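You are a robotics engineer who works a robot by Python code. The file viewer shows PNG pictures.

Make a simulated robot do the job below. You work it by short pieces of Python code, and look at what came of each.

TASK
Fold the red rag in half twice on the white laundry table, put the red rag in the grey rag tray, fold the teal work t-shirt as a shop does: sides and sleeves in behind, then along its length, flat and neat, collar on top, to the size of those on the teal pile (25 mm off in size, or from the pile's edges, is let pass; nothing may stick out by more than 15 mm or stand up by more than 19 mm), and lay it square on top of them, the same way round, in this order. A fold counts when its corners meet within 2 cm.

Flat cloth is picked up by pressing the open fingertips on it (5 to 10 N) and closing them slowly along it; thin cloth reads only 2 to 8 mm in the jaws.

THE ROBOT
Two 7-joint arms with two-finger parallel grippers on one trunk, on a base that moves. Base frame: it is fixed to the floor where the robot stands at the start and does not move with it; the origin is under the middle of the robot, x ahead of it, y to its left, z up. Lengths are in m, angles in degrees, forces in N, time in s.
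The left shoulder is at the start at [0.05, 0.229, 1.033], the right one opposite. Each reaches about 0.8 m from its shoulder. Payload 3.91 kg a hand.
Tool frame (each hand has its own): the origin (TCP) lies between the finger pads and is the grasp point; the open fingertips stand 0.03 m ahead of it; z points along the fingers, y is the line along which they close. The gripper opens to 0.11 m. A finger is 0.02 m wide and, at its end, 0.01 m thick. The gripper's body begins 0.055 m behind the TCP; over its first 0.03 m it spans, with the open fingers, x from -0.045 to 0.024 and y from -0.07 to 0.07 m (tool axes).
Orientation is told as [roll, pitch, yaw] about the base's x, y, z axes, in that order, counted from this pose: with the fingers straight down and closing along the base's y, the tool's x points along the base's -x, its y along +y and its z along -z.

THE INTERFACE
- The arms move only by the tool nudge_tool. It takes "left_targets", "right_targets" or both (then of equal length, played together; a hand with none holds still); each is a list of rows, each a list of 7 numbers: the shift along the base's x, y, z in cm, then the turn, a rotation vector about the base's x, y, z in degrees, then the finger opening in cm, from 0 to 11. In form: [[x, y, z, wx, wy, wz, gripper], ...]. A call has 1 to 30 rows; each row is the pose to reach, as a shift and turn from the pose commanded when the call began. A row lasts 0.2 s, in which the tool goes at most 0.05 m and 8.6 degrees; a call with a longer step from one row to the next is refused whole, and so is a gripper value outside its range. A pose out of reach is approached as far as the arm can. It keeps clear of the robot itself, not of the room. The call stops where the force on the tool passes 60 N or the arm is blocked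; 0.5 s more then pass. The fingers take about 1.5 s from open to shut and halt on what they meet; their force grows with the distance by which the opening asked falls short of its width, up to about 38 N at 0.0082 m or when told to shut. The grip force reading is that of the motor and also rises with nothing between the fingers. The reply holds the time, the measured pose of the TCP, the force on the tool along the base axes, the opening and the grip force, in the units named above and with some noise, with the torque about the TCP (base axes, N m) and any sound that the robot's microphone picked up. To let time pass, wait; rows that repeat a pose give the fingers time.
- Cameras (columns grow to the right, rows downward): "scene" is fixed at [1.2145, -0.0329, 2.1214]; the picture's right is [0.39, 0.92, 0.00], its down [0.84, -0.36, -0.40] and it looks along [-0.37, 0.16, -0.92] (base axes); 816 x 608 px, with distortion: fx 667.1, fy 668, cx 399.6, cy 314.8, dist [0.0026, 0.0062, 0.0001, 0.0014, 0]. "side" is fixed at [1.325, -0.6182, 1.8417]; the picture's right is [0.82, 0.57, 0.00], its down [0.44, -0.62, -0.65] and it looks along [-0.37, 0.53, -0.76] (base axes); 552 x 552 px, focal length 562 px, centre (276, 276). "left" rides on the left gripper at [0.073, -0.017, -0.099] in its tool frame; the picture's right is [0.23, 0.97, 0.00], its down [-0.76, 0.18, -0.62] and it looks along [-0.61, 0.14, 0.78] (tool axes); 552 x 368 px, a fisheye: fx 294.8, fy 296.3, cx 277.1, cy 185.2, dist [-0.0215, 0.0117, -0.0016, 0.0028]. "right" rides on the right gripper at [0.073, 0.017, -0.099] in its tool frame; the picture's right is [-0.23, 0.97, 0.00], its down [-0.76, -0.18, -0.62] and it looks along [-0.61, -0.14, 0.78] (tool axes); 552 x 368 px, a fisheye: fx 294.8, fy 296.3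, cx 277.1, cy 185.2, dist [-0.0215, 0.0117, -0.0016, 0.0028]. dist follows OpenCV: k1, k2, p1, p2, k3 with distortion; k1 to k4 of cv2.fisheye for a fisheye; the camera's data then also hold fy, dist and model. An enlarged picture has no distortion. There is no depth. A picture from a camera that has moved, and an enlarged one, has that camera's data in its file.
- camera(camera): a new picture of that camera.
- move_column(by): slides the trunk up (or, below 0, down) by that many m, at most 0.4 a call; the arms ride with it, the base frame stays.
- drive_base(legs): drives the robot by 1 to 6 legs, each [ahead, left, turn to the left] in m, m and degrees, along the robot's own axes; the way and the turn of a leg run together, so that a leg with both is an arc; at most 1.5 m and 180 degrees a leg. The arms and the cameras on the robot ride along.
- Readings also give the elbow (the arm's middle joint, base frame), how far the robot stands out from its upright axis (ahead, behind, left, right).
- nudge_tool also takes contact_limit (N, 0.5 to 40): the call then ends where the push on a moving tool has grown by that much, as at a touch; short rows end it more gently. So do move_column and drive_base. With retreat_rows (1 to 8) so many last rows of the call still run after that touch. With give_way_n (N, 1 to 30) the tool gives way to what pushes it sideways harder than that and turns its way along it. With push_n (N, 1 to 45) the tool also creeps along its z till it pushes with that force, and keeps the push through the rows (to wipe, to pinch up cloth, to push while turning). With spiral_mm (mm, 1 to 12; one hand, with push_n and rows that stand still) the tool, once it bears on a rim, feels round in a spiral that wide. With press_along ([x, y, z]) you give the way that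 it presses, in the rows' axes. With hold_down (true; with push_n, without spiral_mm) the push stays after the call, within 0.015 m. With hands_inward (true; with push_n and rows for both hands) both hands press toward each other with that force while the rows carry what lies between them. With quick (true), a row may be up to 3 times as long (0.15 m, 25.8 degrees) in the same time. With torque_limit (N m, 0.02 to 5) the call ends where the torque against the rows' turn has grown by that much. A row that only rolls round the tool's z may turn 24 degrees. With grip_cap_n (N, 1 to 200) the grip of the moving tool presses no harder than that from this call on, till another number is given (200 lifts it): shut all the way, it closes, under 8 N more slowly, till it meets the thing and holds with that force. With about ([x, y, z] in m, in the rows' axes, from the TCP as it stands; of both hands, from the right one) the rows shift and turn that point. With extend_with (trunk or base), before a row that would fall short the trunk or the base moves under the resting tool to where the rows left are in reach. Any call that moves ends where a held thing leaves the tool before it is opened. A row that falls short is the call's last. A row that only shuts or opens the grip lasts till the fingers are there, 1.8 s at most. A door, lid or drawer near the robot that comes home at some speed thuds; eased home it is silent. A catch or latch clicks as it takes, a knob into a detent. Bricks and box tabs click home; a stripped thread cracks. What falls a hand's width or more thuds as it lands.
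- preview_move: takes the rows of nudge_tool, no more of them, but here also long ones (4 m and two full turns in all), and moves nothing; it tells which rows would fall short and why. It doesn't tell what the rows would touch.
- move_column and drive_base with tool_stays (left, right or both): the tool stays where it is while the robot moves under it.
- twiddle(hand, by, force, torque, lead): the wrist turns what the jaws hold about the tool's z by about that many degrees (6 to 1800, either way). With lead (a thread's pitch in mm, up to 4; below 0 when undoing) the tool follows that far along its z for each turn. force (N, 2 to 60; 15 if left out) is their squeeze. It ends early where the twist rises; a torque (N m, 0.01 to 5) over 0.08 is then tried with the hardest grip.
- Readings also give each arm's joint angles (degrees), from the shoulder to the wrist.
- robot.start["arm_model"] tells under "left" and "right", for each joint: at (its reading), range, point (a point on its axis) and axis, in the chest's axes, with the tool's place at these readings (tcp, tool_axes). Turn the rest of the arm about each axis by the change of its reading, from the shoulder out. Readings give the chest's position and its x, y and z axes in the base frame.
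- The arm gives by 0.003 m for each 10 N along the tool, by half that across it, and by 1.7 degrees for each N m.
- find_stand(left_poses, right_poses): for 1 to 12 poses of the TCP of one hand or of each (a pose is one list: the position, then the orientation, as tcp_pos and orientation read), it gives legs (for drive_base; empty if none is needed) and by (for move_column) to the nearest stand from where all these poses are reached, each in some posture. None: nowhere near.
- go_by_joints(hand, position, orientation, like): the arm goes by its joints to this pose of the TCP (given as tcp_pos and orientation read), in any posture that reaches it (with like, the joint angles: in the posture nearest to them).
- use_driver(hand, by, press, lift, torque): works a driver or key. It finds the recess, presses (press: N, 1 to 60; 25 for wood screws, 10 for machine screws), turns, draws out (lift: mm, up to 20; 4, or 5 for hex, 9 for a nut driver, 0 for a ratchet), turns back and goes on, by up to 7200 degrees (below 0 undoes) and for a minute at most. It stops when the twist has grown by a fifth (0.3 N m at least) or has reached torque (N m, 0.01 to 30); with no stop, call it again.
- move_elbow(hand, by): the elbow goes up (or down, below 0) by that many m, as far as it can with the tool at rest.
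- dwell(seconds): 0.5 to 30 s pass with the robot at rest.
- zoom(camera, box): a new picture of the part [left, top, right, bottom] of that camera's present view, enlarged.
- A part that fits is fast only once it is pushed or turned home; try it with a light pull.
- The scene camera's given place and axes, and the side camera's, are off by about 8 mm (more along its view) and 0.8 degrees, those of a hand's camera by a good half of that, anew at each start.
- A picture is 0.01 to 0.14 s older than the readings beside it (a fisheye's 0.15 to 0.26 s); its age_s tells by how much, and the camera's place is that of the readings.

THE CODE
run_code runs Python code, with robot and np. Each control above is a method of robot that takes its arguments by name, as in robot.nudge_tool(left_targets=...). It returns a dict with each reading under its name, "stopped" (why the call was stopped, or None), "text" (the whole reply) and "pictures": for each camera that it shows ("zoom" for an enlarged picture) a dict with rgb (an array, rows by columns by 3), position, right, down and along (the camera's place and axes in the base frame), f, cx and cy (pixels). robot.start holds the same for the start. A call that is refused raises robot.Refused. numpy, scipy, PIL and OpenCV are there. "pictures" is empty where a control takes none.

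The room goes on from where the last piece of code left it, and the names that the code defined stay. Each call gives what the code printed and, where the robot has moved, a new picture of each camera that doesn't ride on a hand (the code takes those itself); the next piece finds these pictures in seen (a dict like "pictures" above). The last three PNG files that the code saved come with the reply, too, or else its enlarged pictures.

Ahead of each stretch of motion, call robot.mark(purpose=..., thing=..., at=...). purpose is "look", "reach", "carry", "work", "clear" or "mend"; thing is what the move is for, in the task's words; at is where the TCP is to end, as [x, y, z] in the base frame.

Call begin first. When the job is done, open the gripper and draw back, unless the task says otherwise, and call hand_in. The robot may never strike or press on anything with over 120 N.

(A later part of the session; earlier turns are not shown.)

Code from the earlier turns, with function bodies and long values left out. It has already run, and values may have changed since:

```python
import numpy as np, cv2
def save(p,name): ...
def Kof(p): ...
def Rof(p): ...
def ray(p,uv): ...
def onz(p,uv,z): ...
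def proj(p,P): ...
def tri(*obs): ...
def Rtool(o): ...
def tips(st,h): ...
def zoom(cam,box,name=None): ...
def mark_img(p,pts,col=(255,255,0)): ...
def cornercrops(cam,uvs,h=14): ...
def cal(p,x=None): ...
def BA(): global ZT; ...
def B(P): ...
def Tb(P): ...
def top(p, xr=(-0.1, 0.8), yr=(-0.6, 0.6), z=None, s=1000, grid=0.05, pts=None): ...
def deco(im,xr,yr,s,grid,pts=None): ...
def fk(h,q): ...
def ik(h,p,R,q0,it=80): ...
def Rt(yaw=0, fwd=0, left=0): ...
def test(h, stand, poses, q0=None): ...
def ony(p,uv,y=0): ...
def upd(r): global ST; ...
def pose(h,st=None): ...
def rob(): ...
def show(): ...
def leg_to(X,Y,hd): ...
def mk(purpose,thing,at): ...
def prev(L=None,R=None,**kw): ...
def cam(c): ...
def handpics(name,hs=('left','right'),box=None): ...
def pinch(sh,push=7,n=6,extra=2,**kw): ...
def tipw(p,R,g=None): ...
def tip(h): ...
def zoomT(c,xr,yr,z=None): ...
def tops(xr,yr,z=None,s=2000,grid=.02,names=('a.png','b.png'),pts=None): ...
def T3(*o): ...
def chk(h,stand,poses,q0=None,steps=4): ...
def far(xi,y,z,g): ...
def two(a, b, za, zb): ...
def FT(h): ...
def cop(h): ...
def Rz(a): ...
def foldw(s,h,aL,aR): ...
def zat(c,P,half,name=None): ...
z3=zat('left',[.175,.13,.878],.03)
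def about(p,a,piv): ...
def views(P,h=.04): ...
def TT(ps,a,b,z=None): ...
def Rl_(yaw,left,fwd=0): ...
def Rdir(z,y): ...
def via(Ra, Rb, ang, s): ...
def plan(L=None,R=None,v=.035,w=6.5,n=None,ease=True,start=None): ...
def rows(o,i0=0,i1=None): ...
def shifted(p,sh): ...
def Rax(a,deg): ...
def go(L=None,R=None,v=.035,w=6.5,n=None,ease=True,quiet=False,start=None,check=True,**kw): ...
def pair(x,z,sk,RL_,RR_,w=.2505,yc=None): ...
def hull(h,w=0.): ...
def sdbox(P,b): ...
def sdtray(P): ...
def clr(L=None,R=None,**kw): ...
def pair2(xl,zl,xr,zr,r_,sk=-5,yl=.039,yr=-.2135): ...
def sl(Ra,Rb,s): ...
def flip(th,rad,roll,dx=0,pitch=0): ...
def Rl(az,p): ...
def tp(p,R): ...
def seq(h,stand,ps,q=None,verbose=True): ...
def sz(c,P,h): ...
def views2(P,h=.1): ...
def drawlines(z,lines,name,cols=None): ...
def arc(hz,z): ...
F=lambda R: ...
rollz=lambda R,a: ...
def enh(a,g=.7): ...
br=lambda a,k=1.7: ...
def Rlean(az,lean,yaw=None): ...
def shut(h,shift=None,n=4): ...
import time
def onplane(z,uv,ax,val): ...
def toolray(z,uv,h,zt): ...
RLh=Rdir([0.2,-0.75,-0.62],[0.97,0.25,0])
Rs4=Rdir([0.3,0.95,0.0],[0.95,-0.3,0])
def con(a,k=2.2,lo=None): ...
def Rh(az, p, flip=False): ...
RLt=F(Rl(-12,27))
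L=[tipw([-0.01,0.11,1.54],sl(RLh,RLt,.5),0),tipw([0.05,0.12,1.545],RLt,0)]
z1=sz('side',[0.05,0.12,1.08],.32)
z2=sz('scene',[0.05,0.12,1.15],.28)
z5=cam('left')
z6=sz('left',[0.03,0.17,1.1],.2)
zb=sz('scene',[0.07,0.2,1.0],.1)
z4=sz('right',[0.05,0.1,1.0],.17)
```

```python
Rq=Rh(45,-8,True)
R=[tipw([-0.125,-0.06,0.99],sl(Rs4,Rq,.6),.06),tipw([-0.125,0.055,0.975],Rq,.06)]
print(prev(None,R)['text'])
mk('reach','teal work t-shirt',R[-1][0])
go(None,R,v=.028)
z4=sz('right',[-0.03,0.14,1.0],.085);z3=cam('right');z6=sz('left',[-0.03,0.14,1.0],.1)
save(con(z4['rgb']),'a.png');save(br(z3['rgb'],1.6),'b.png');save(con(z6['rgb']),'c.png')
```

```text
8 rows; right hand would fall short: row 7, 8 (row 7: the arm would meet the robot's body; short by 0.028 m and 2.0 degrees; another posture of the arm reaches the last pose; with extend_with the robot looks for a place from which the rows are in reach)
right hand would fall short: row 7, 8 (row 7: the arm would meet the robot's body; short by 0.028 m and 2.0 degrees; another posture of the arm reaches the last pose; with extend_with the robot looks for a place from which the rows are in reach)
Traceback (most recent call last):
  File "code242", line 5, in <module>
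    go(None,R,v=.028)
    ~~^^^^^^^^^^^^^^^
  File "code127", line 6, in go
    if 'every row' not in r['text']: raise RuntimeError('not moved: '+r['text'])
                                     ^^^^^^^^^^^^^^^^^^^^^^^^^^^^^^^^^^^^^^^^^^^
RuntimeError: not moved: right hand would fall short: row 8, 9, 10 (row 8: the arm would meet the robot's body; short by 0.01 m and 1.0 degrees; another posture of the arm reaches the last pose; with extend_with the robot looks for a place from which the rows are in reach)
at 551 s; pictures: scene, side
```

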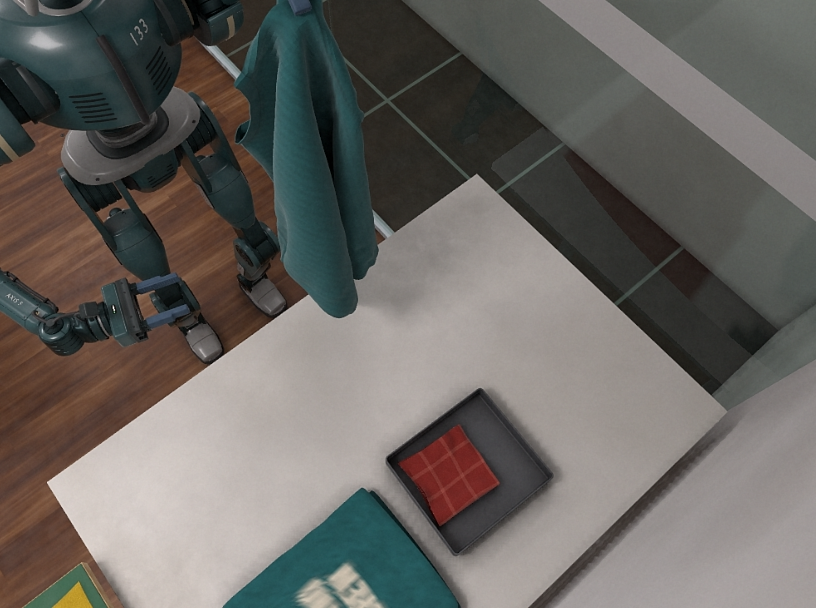

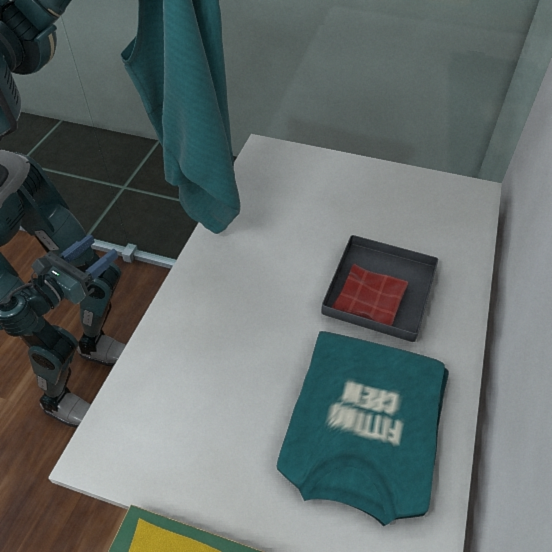

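```python
sh=np.array([0.06,-0.08,0.0])
L=[tipw(np.array([0.05,0.12,1.545])+sh*.5,RLt,0),tipw(np.array([0.05,0.12,1.545])+sh,RLt,0)]
R=[tipw([-0.085,-0.11,0.99],sl(Rs4,Rq,.6),.06),tipw([-0.07,-0.025,0.975],Rq,.06)]
print(prev(L+L[-1:],R+[tipw([0.035,0.08,0.995],Rq,.06)])['text'])
mk('reach','teal work t-shirt',R[-1][0])
go(L,R,v=.022,w=5)
time.sleep(2)
Pf=np.array([0.025,0.06,1.0])
z4=sz('right',Pf,.085);z3=cam('right');z6=sz('left',Pf,.1)
save(con(z4['rgb']),'a.png');save(br(z3['rgb'],1.6),'b.png');save(con(z6['rgb']),'c.png')
```

```text
11 rows; every row is in reach
every row is in reach
t 553.6 stopped None robot [-0.465 -0.026  0.15   1.237]
  left [0.0846 0.0462 1.5591] z [ 0.87 -0.19 -0.45] y [-0.44  0.09 -0.89] w 0.004 F [-0.5 -0.  -1.7] gf 7.9 elb [-0.18  0.27  1.43] [128  15 -65  63  69 -87 126]
  right [-0.0913 -0.0452  0.9709] z [0.7  0.7  0.14] y [ 0.71 -0.71  0.  ] w 0.0587 F [-0.2 -0.2 -0.7] gf 0.1 elb [-0.5  -0.29  0.94] [-20   8 -21 116 -79  23 -99]
at 555 s; pictures: scene, side, a.png, b.png, c.png
```

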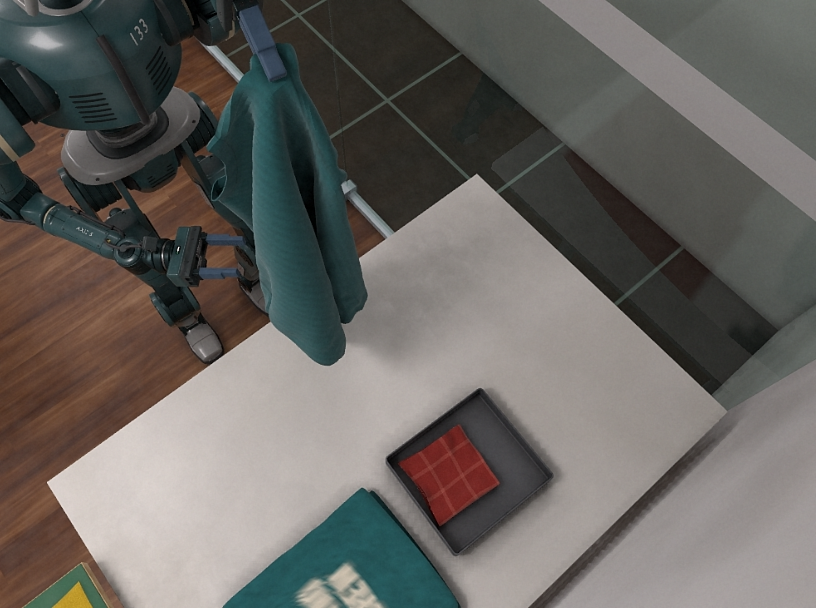

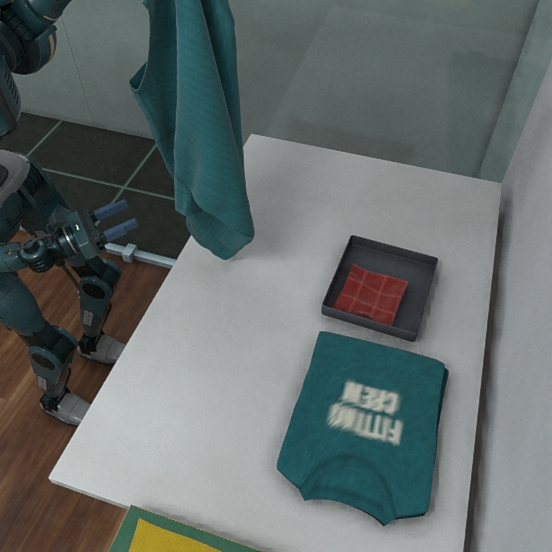

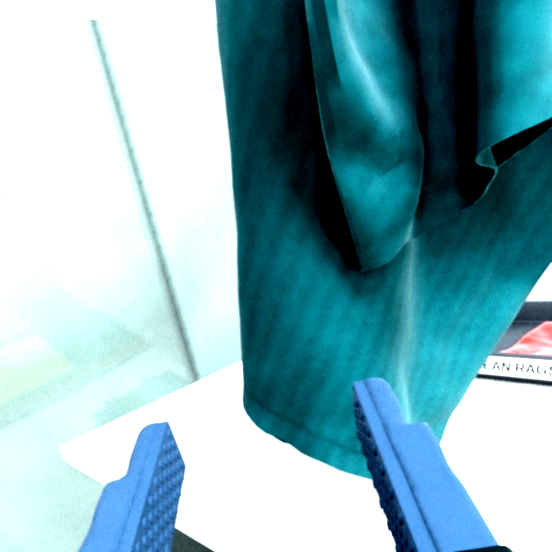

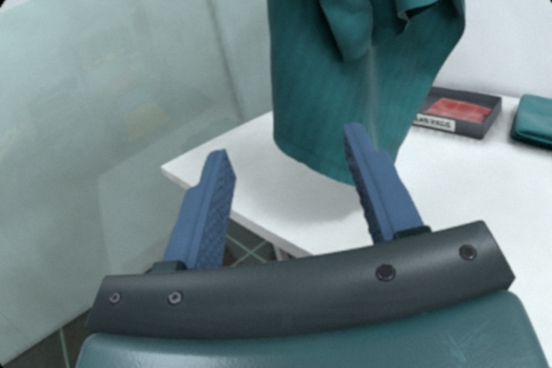

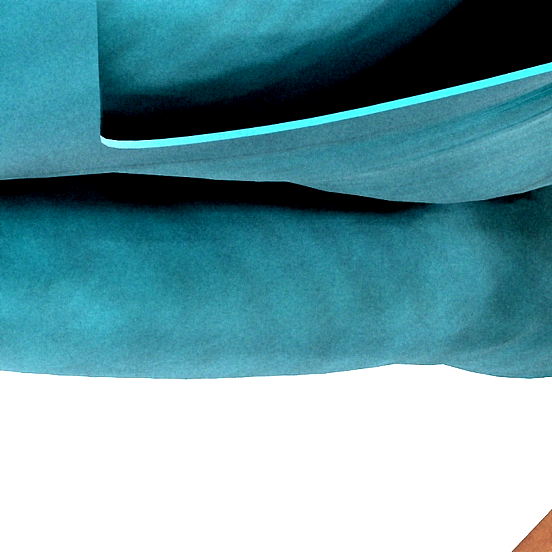

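```python
RLh=Rh(-68,30)
L=[tipw([0.10,0.05,1.545],sl(RLt,RLh,.5),0),tipw([0.08,0.06,1.54],RLh,0)]
print(prev(L)['text'])
q,_=seq('left',tuple(rob()),[(w[0]+w[1][:,2]*.03,w[1]) for w in L])
```

```text
23 rows; every row is in reach
every row is in reach
   [0.1   0.05  1.545] err 0.0 marg 45 [117.  28. -55.  72.  87. -70.  57.] elb [-0.17  0.34  1.38]
   [0.08 0.06 1.54] err 0.0002 marg 20 [123.  16. -48.  35. 106. -95. -26.] elb [-0.17  0.28  1.41]
at 555 s; pictures: scene, side
```

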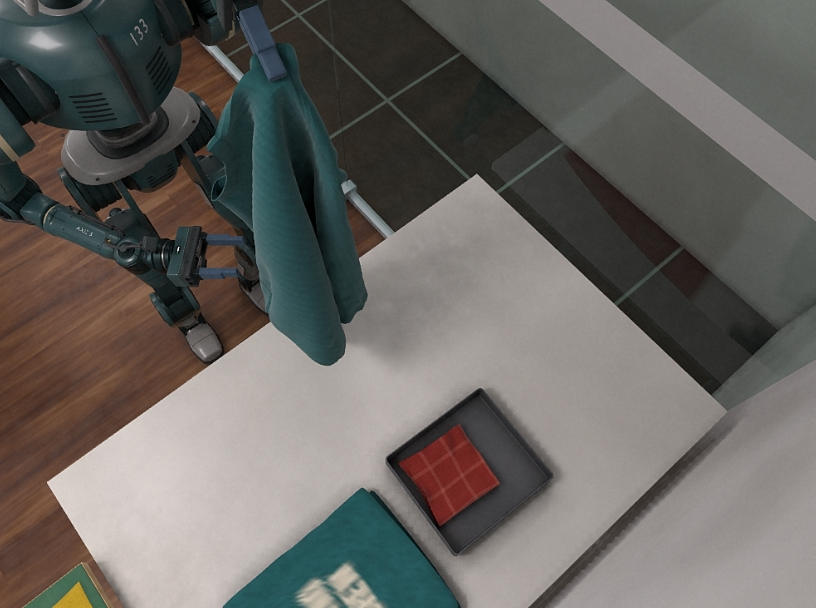

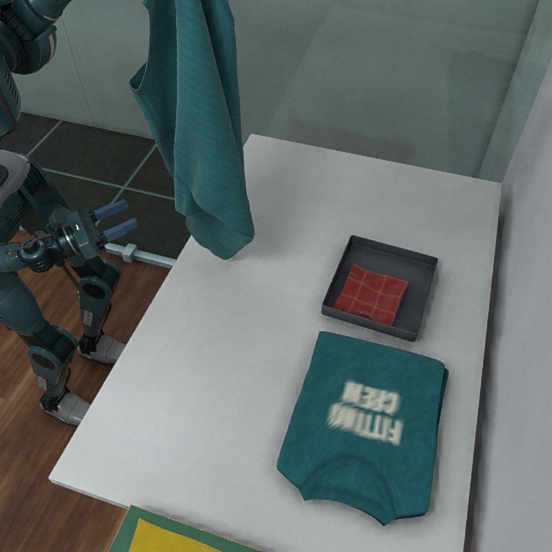

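```python
Rq2=Rh(68,-8,True)
R=[tipw([-0.05,-0.13,0.975],Rq2,.06)]
mk('reach','teal work t-shirt',R[-1][0])
go(L[:1],R,v=.025,w=6)
time.sleep(2)
z1=sz('side',[0.10,0.05,1.05],.26);z2=sz('scene',[0.10,0.05,1.2],.27);z4=sz('right',[0.08,0.05,1.0],.15)
save(con(z1['rgb']),'a.png');save(con(z2['rgb']),'b.png');save(br(z4['rgb'],1.8),'c.png')
```

```text
t 558.3 stopped None robot [-0.465 -0.026  0.15   1.236]
  left [0.0779 0.0688 1.554 ] z [ 0.72 -0.62 -0.31] y [ 0.29  0.68 -0.67] w 0.004 F [-0.2 -0.1 -1.9] gf 7.3 elb [-0.17  0.34  1.38] [118  28 -56  72  87 -70  58]
  right [-0.0607 -0.1578  0.971 ] z [0.37 0.92 0.14] y [ 0.93 -0.38 -0.  ] w 0.0587 F [-0.3  0.2 -0.7] gf 0.1 elb [-0.43 -0.39  0.96] [ -7  26  -7 103 -57  56 -94]
at 559 s; pictures: scene, side, a.png, b.png, c.png
```

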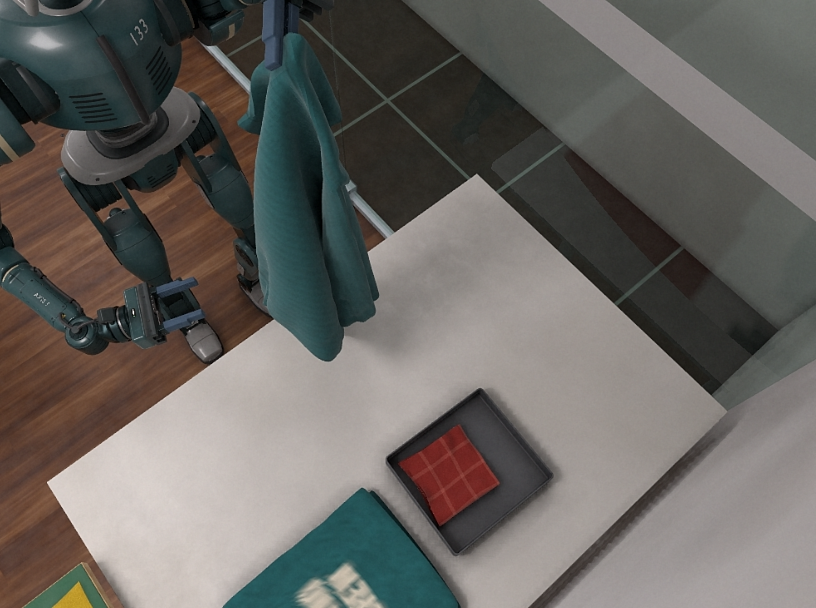

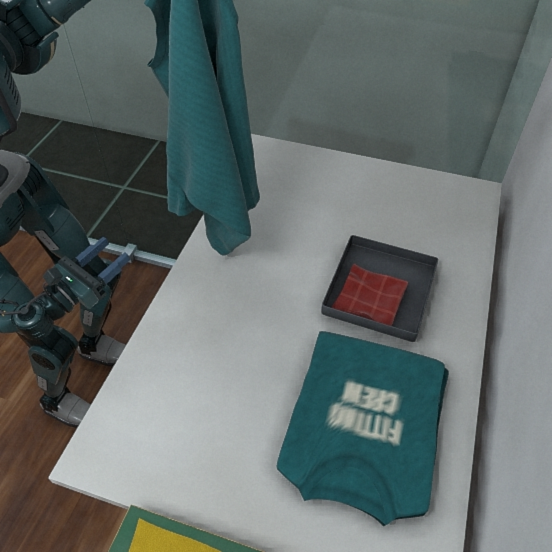

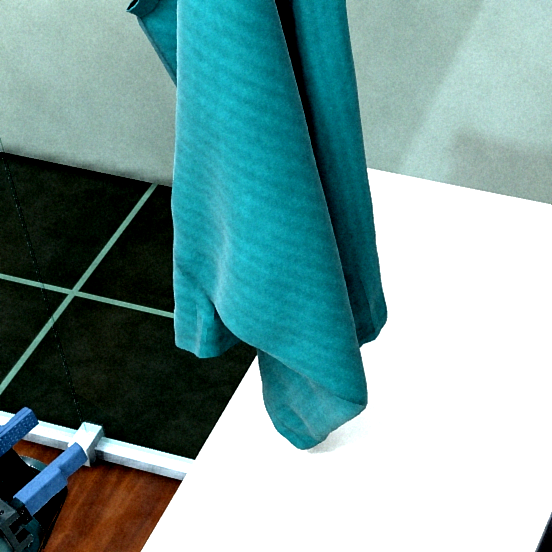

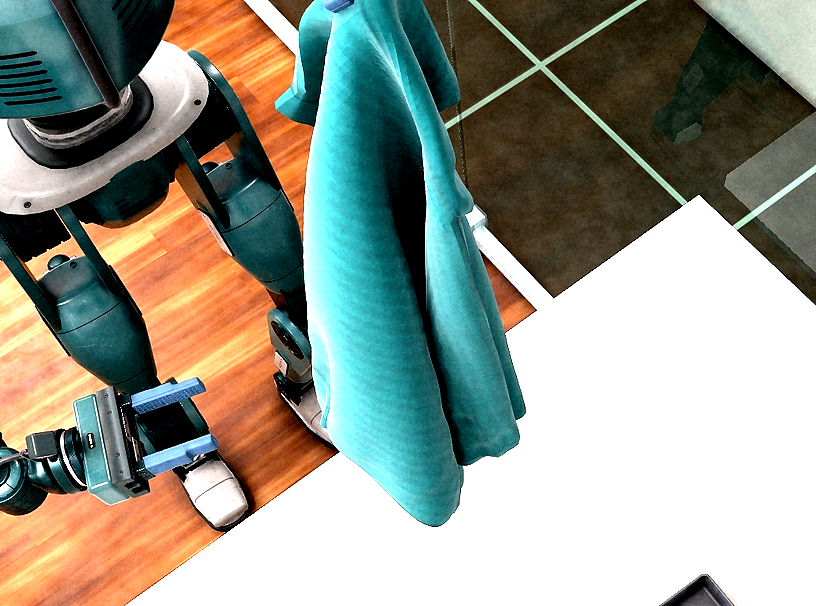

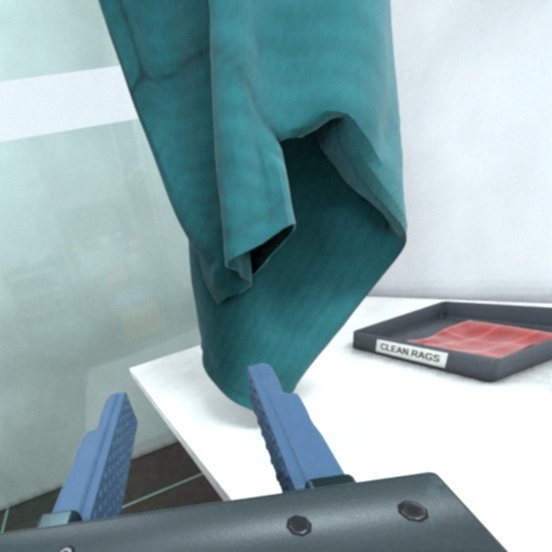

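```python
RLh=Rh(-72,24)
st=(-0.465,-0.026,0.15,1.236)
q,_=seq('left',st,[([0.04,0.07,1.57],sl(pose('left')[1],RLh,.5)),([0.01,0.08,1.61],RLh)])
Rq3=Rh(68,-45,True)
q,_=seq('right',st,[([0.0,-0.06,0.97],sl(Rq2,Rq3,.6)),([0.06,0.0,0.98],Rq3),([0.10,0.09,1.07],Rq3)])
L=[tipw([0.04,0.07,1.57],sl(pose('left')[1],RLh,.5),0),tipw([0.01,0.08,1.61],RLh,0)]
print(prev(L)['text'])
```

```text
[0.04 0.07 1.57] err 0.0 marg 36 [117.  30. -47.  68. 103. -79.  20.] elb [-0.18  0.35  1.38]
   [0.01 0.08 1.61] err 0.0 marg 17 [129.  19. -44.  36. 111. -98. -22.] elb [-0.19  0.29  1.44]
   [ 0.   -0.06  0.97] err 0.0001 marg 28 [   6.    5.  -10.   74.  -47.   70. -115.] elb [-0.36 -0.28  0.93]
   [0.06 0.   0.98] err 0.0001 marg 15 [  29.   -8.   -9.   34.  -38.   87. -133.] elb [-0.25 -0.21  0.98]
   [0.1  0.09 1.07] err 0.0001 marg 8 [  37.  -15.  -18.   36.  -32.   72. -135.] elb [-0.22 -0.17  1.01]
12 rows; every row is in reach
every row is in reach
at 559 s; pictures: scene, side
```

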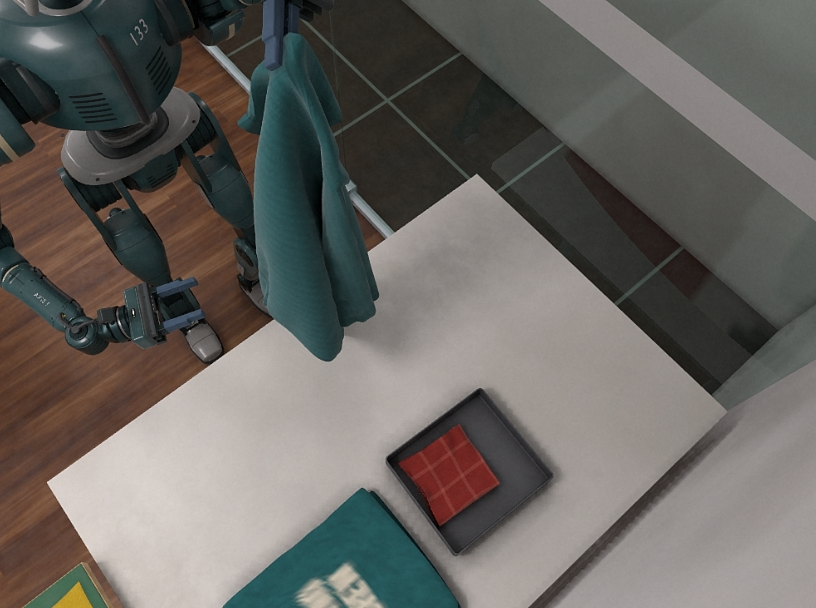

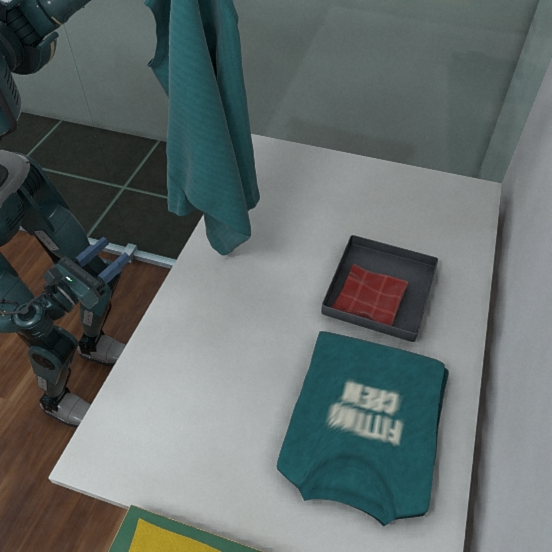

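```python
L=[tipw([0.03,0.06,1.58],sl(pose('left')[1],RLh,.5),0),tipw([-0.02,0.05,1.615],RLh,0)]
Rq3=Rh(70,-38,True)
R=[tipw([-0.04,-0.14,0.985],sl(Rq2,Rq3,.5),.05),tipw([0.0,-0.13,1.0],Rq3,.04)]
clr(L,R);print(prev(L,R)['text'])
mk('reach','teal work t-shirt',R[-1][0])
go(L,R,v=.025,w=6)
time.sleep(2.5)
z1=sz('side',[0.03,0.04,1.05],.17);z2=sz('scene',[0.03,0.04,1.1],.17);z4=sz('right',[0.03,0.03,1.03],.11)
save(con(z1['rgb']),'a.png');save(con(z2['rgb']),'b.png');save(br(z4['rgb'],2),'c.png')
```

```text
clear {'left': {}, 'right': {'body-table': 0.037}}
12 rows; every row is in reach
every row is in reach
t 562.3 stopped None robot [-0.465 -0.026  0.15   1.238]
  left [-0.0286  0.0763  1.6277] z [ 0.28 -0.87 -0.4 ] y [0.95 0.3  0.  ] w 0.004 F [-0.2 -0.  -1.9] gf 7.5 elb [-0.19  0.3   1.43] [127  20 -42  48 111 -95 -13]
  right [-0.0078 -0.1524  0.9815] z [0.27 0.74 0.61] y [ 0.94 -0.34 -0.  ] w 0.0403 F [-0.2  0.2 -0.5] gf 0.1 elb [-0.35 -0.3   0.94] [   8    9   -5   73  -39   79 -111]
at 566 s; pictures: scene, side, a.png, b.png, c.png
```

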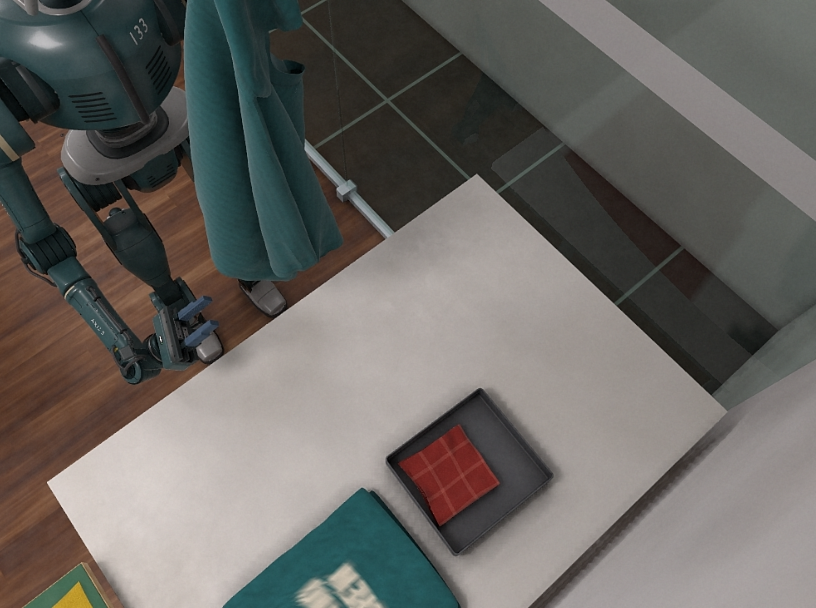

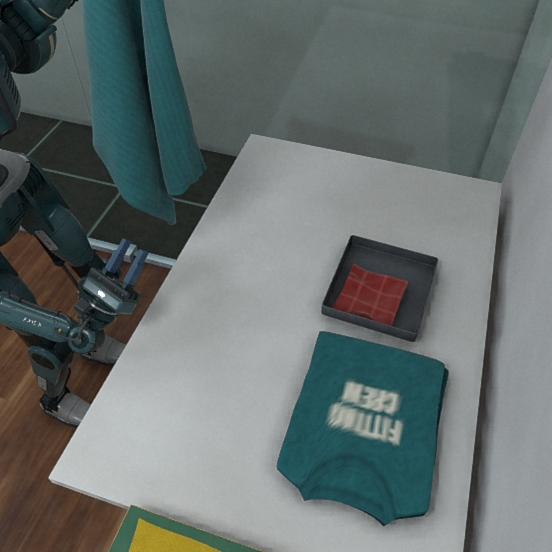

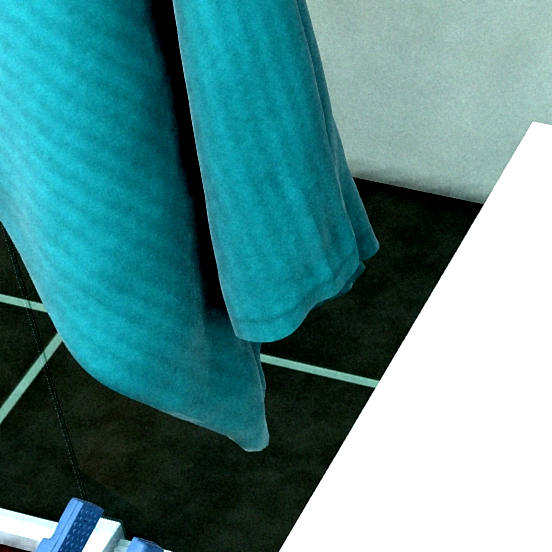

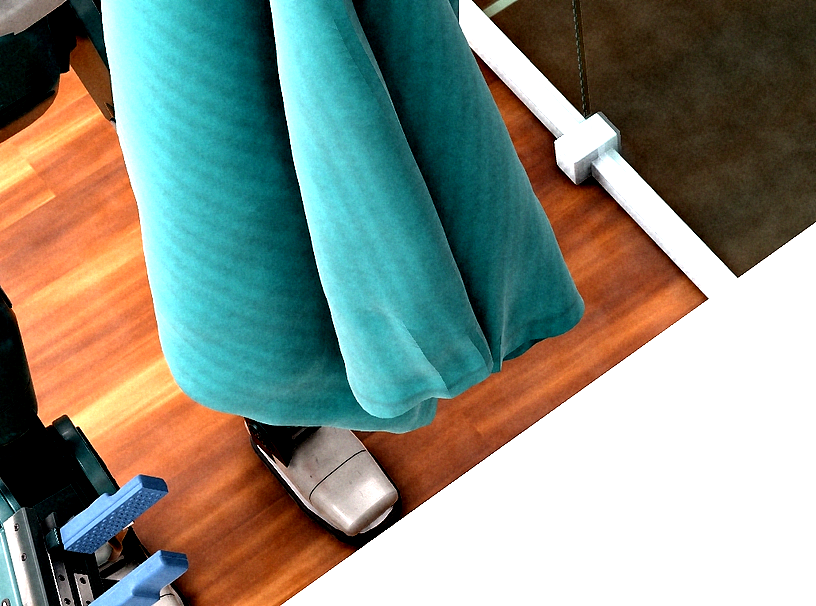

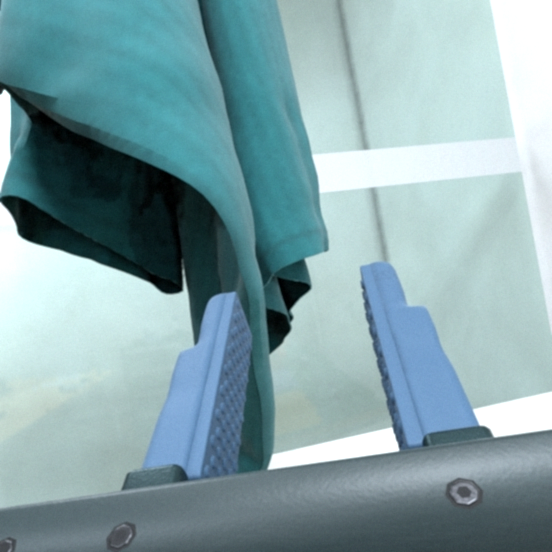

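```python
time.sleep(3.5)
Pf=np.array([0.035,0.05,1.05])
z1=sz('side',Pf,.075);z2=sz('scene',Pf,.065);z4=sz('right',Pf,.06);z3=sz('scene',[0.01,0.05,1.33],.16)
save(np.hstack([con(z1['rgb']),br(z4['rgb'],2.2)]),'a.png');save(con(z2['rgb']),'b.png');save(con(z3['rgb']),'c.png')
```

```text
at 567 s; pictures: a.png, b.png, c.png
```

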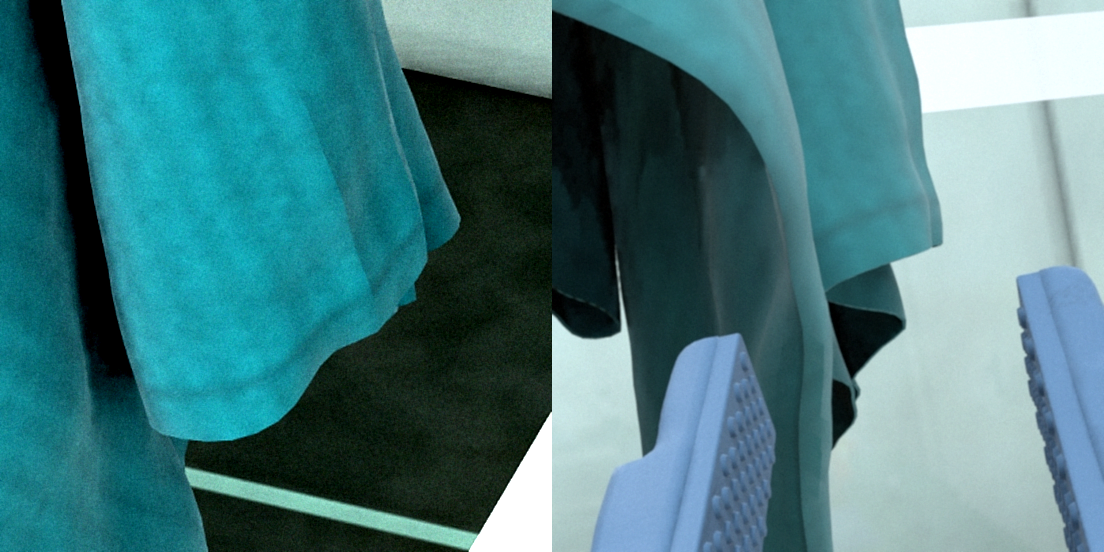

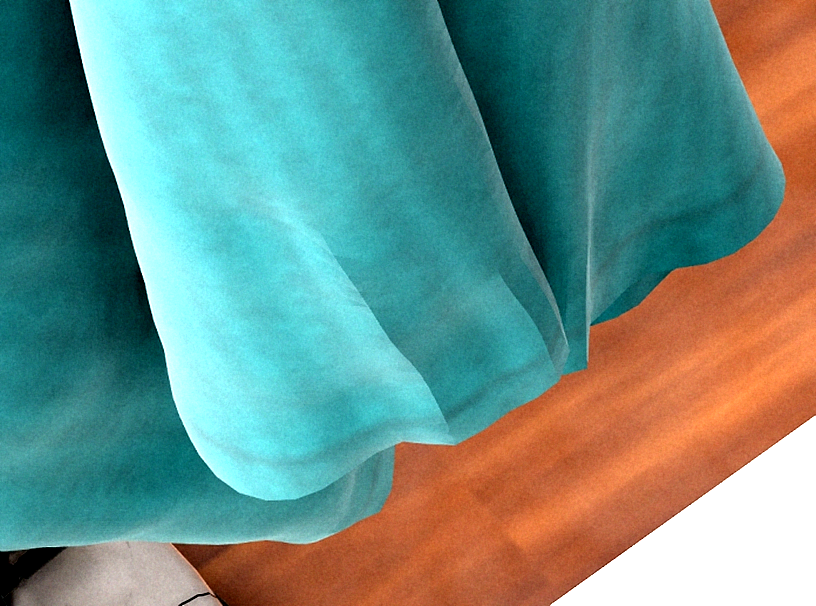

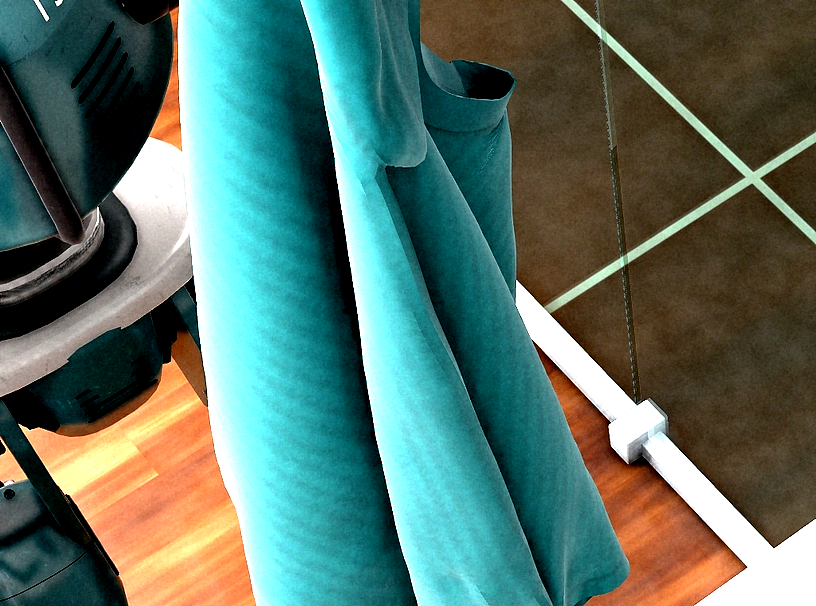

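```python
pts={}
for nm,a,b in (('apex',(215,441),(262,497)),('dip',(335,349),(402,442)),('notch',(378,333),(455,443)),('ridge',(427,262),(560,380)),('ridge2',(427,250),(568,345)),('f1',(415,300),(587,368)),('f2',(459,222),(784,195))):
    pts[nm]=T3((z1,a),(z2,b));print(nm,pts[nm],np.array(proj(cal(z4),B([pts[nm][0]]))).ravel().round())
print('lowest',T3((sz('side',[0.0,0.04,0.93],.12),(0,0)),(z2,(390,490))) if 0 else '')
print(tip('right'),tip('left'))
```

```text
apex (array([0.0397, 0.0026, 1.0317]), array([0.0034, 0.0034])) [333. 310.]
dip (array([0.0603, 0.0296, 1.0484]), array([0.0003, 0.0003])) [365. 268.]
notch (array([0.0687, 0.0377, 1.0498]), array([0.0007, 0.0007])) [381. 267.]
ridge (array([0.073 , 0.0622, 1.0551]), array([0.0004, 0.0004])) [371. 268.]
ridge2 (array([0.0686, 0.0688, 1.0538]), array([0.002, 0.002])) [356. 277.]
f1 (array([0.0615, 0.0749, 1.029 ]), array([0.0003, 0.0003])) [346. 348.]
f2 (array([0.0416, 0.143 , 0.9989]), array([0.0016, 0.0016])) [277. 449.]
lowest 
[ 0.0003 -0.1302  0.9999] [-0.0202  0.0501  1.6156]
at 567 s; pictures: none, as the robot has not moved
```

```python
za=sz('side',[0.0,0.03,1.0],.17);zb=sz('scene',[0.0,0.03,1.03],.15);zc=cam('right')
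save(con(za['rgb']),'a.png');save(con(zb['rgb']),'b.png');save(br(zc['rgb'],1.7),'c.png')
```

```text
at 567 s; pictures: a.png, b.png, c.png
```

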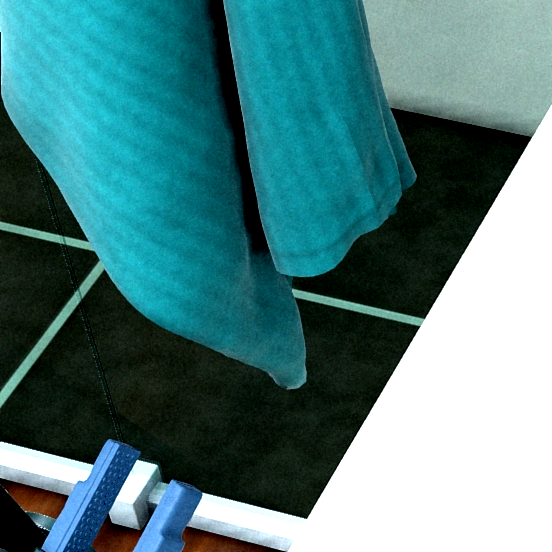

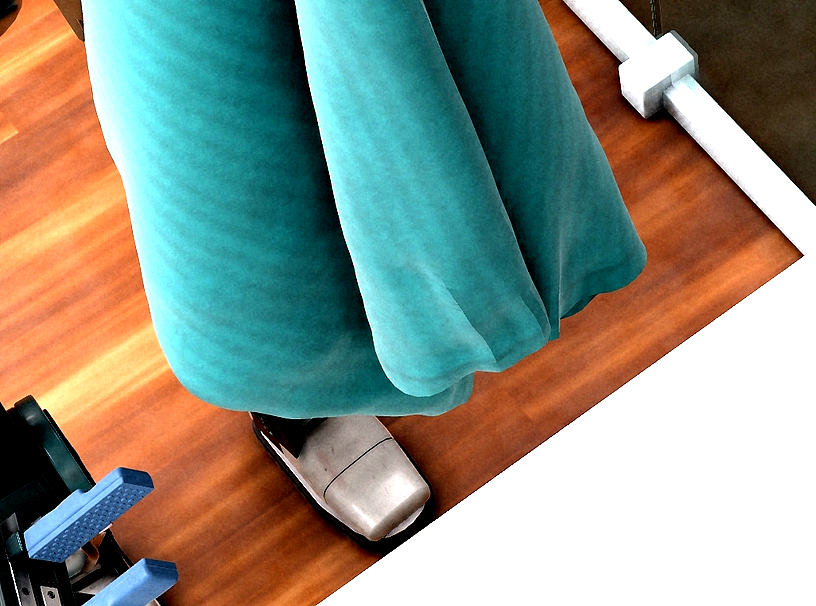

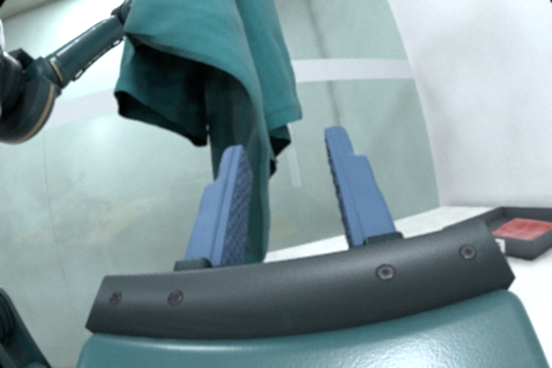

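```python
def curve3(zA,ptsA,zB,polyB,n=200):
    P=np.array(polyB,float);s=np.r_[0,np.cumsum(np.linalg.norm(np.diff(P,axis=0),axis=1))];u=np.linspace(0,s[-1],n);Q=np.c_[np.interp(u,s,P[:,0]),np.interp(u,s,P[:,1])];out=[]
    for a in ptsA:
        r_=[T3((zA,a),(zB,tuple(b))) for b in Q];e=[float(x[1][0]) for x in r_];i=int(np.argmin(e));out.append(r_[i][0]);print(a,Q[i].round(),r_[i][0],round(e[i],4))
    return np.array(out)
cb=curve3(za,[(294,389),(240,362),(190,340),(130,305),(80,235),(30,150)],zb,[(470,398),(432,416),(300,419),(230,410),(190,392),(160,345),(140,260),(120,170),(95,100)])
```

```text
(294, 389) [443. 411.] [-0.0052  0.0334  0.9004] 0.0001
(240, 362) [327. 418.] [ 0.0021 -0.0295  0.9839] 0.0002
(190, 340) [237. 411.] [-0.0015 -0.0675  1.0348] 0.0001
(130, 305) [171. 362.] [-0.0251 -0.0805  1.0657] 0.0
(80, 235) [142. 271.] [-0.0545 -0.0678  1.0969] 0.0003
(30, 150) [117. 162.] [-0.0848 -0.0504  1.1337] 0.0002
at 567 s; pictures: none, as the robot has not moved
```

```python
Rq4=Rh(99,-49,True);Pg=np.array([0.070,0.060,1.074])
st=(-0.375,0.02,0.15,1.238);dlt=np.array([st[0]-rob()[0],st[1]-rob()[1],0])
pre=np.array([0.088,-0.035,1.02])
R=[tipw(pre-dlt,Rq4,.036)]
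clr(None,R);print(prev(None,R)['text'],pre-dlt,'wrist z',pre[2]-.22*Rq4[2,2])
q,_=seq('right',tuple(rob()),[(pre-dlt,Rq4)]);q,_=seq('right',st,[([0.076,0.04,1.03],Rq4),(Pg,Rq4)],q)
q,_=seq('left',st,[(tip('left'),RLh)])
```

```text
clear {'right': {'body-table': -0.008}}
6 rows; every row is in reach
every row is in reach [-0.0024 -0.081   1.02  ] wrist z 0.8539638923509902
   [-0.002 -0.081  1.02 ] err 0.0003 marg 11 [  28.    3.  -17.   44.  -31.  104. -104.] elb [-0.25 -0.27  0.97]
   [0.076 0.04  1.03 ] err 0.0 marg 17 [  26.   -4.  -17.   47.  -37.   98. -106.] elb [-0.17 -0.18  0.97]
   [0.07  0.06  1.074] err 0.0 marg 17 [  22.   -6.  -17.   61.  -39.   89. -101.] elb [-0.19 -0.17  0.96]
   [-0.02   0.05   1.616] err 0.0 marg 25 [127.  22. -40.  69. 112. -90.   6.] elb [-0.1   0.35  1.43]
at 567 s; pictures: scene, side
```

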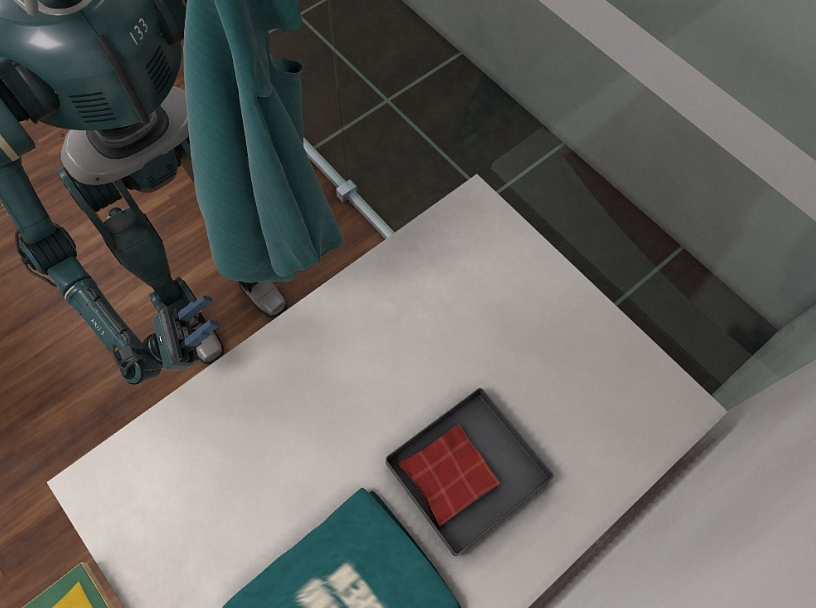

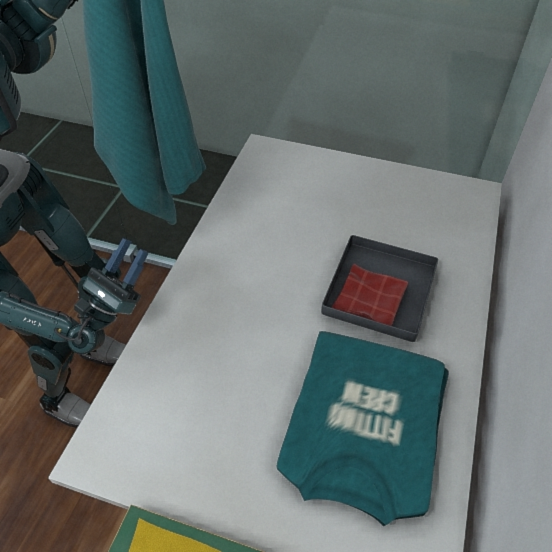

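```python
dz=0.037
mk('reach','teal work t-shirt',np.array([0.10,-0.08,1.065])-Rq4[:,2]*.03)
r=upd(robot.move_column(by=dz))
R=[tipw([0.005,-0.135,1.065],Rq4,.036)]
c=clr(None,R);print(prev(None,R)['text'])
if c['right'].get('body-table',1)>.02:
    go(None,R,quiet=True)
    r=upd(robot.drive_base(legs=[leg_to(-0.375,0.015,0)],tool_stays='left'));show()
    time.sleep(1.5)
    Pf=np.array([0.055,0.05,1.05+dz])
    z1=sz('side',Pf,.075);z2=sz('scene',Pf,.065);z4=sz('right',Pf,.06)
    save(np.hstack([con(z1['rgb']),br(z4['rgb'],2.2)]),'a.png');save(con(z2['rgb']),'b.png')
```

```text
clear {'right': {'body-table': 0.037}}
6 rows; every row is in reach
every row is in reach
t 572.8 stopped None robot [-0.375  0.016 -0.05   1.274]
  left [-0.0279  0.0756  1.6639] z [ 0.28 -0.87 -0.4 ] y [0.95 0.3  0.  ] w 0.004 F [-0.4  0.1 -1.9] gf 6.9 elb [-0.1   0.35  1.46] [127  23 -39  69 112 -90   6]
  right [ 0.0977 -0.1154  1.0425] z [-0.1   0.64  0.76] y [0.99 0.16 0.  ] w 0.0373 F [ 0.2  0.3 -0.8] gf 0.1 elb [-0.16 -0.25  1.01] [ 28   7 -11  45 -31 108 -98]
at 574 s; pictures: scene, side, a.png, b.png
```

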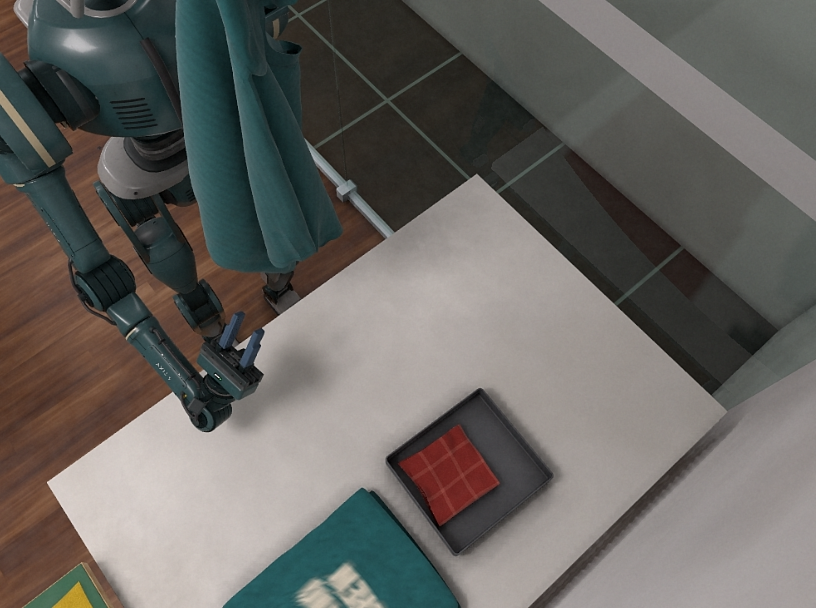

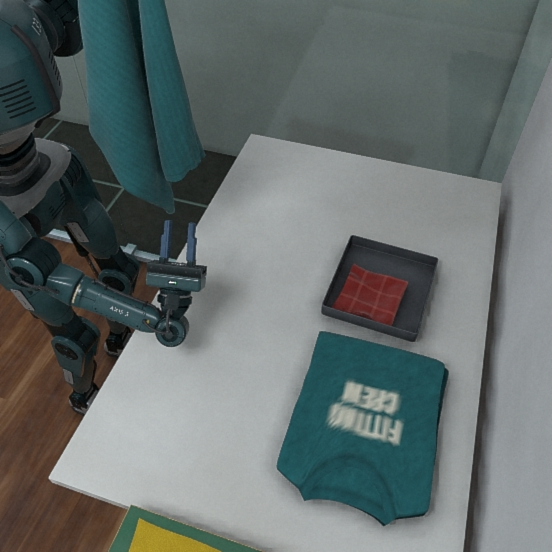

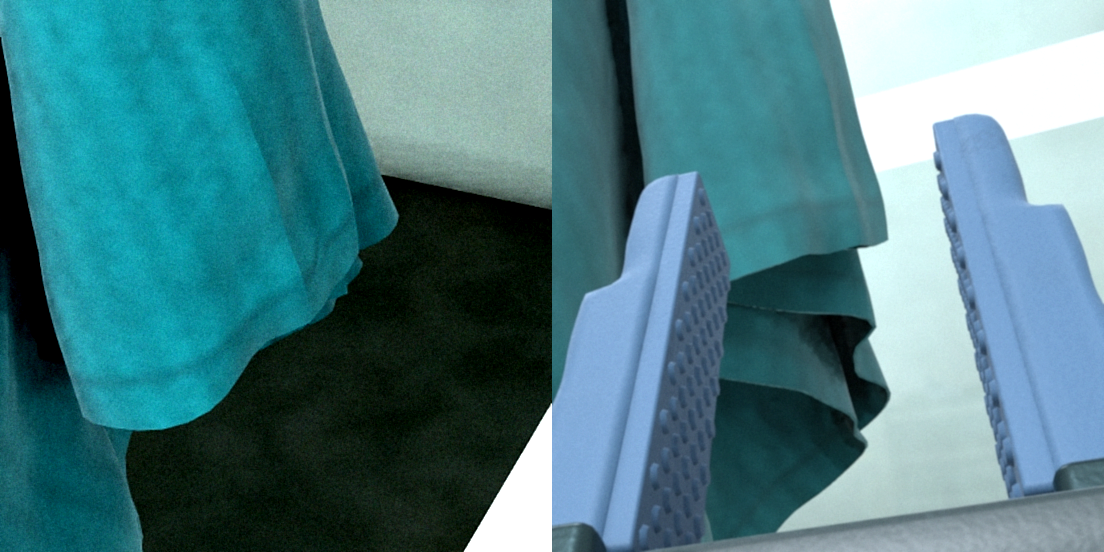

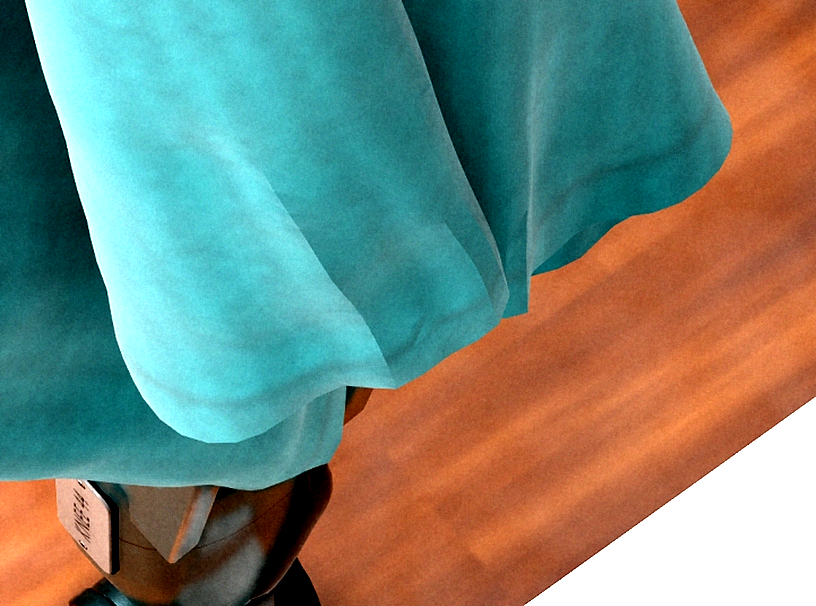

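```python
a=T3((z1,(313,322)),(z2,(395,388)));b=T3((z1,(359,252)),(z2,(501,321)));print(a,b,T3((z4,(334,242)),(z2,(395,388))),T3((z4,(334,242)),(z1,(313,322))))
R=[tipw([0.085,-0.02,1.058],Rq4,.036),tipw([0.075,0.040,1.068],Rq4,.036)]
clr(None,R)
mk('reach','teal work t-shirt',R[-1][0])
go(None,R,v=.018)
z1=sz('side',Pf,.075);z2=sz('scene',Pf,.065);z4=sz('right',Pf+[.01,0,0],.045)
save(np.hstack([con(z1['rgb']),br(z4['rgb'],2.2)]),'a.png');save(con(z2['rgb']),'b.png')
```

```text
(array([0.0709, 0.0355, 1.0874]), array([0.001, 0.001])) (array([0.0738, 0.0613, 1.0913]), array([0.0006, 0.0006])) (array([0.077 , 0.0351, 1.0924]), array([0.0043, 0.0043])) (array([0.0781, 0.0313, 1.0907]), array([0.0038, 0.0038]))
clear {'right': {'body-table': 0.031}}
t 576.8 stopped None robot [-0.375  0.016 -0.05   1.274]
  left [-0.028   0.0759  1.6639] z [ 0.28 -0.87 -0.4 ] y [0.95 0.3  0.  ] w 0.004 F [-0.3  0.2 -2.1] gf 7.7 elb [-0.1   0.35  1.46] [127  23 -39  69 112 -90   6]
  right [0.0775 0.0203 1.0453] z [-0.1   0.64  0.76] y [0.99 0.15 0.  ] w 0.0373 F [ 0.1 -0.1 -0.9] gf 0.1 elb [-0.18 -0.18  1.  ] [  25   -5  -17   48  -38   97 -106]
at 577 s; pictures: scene, side, a.png, b.png
```

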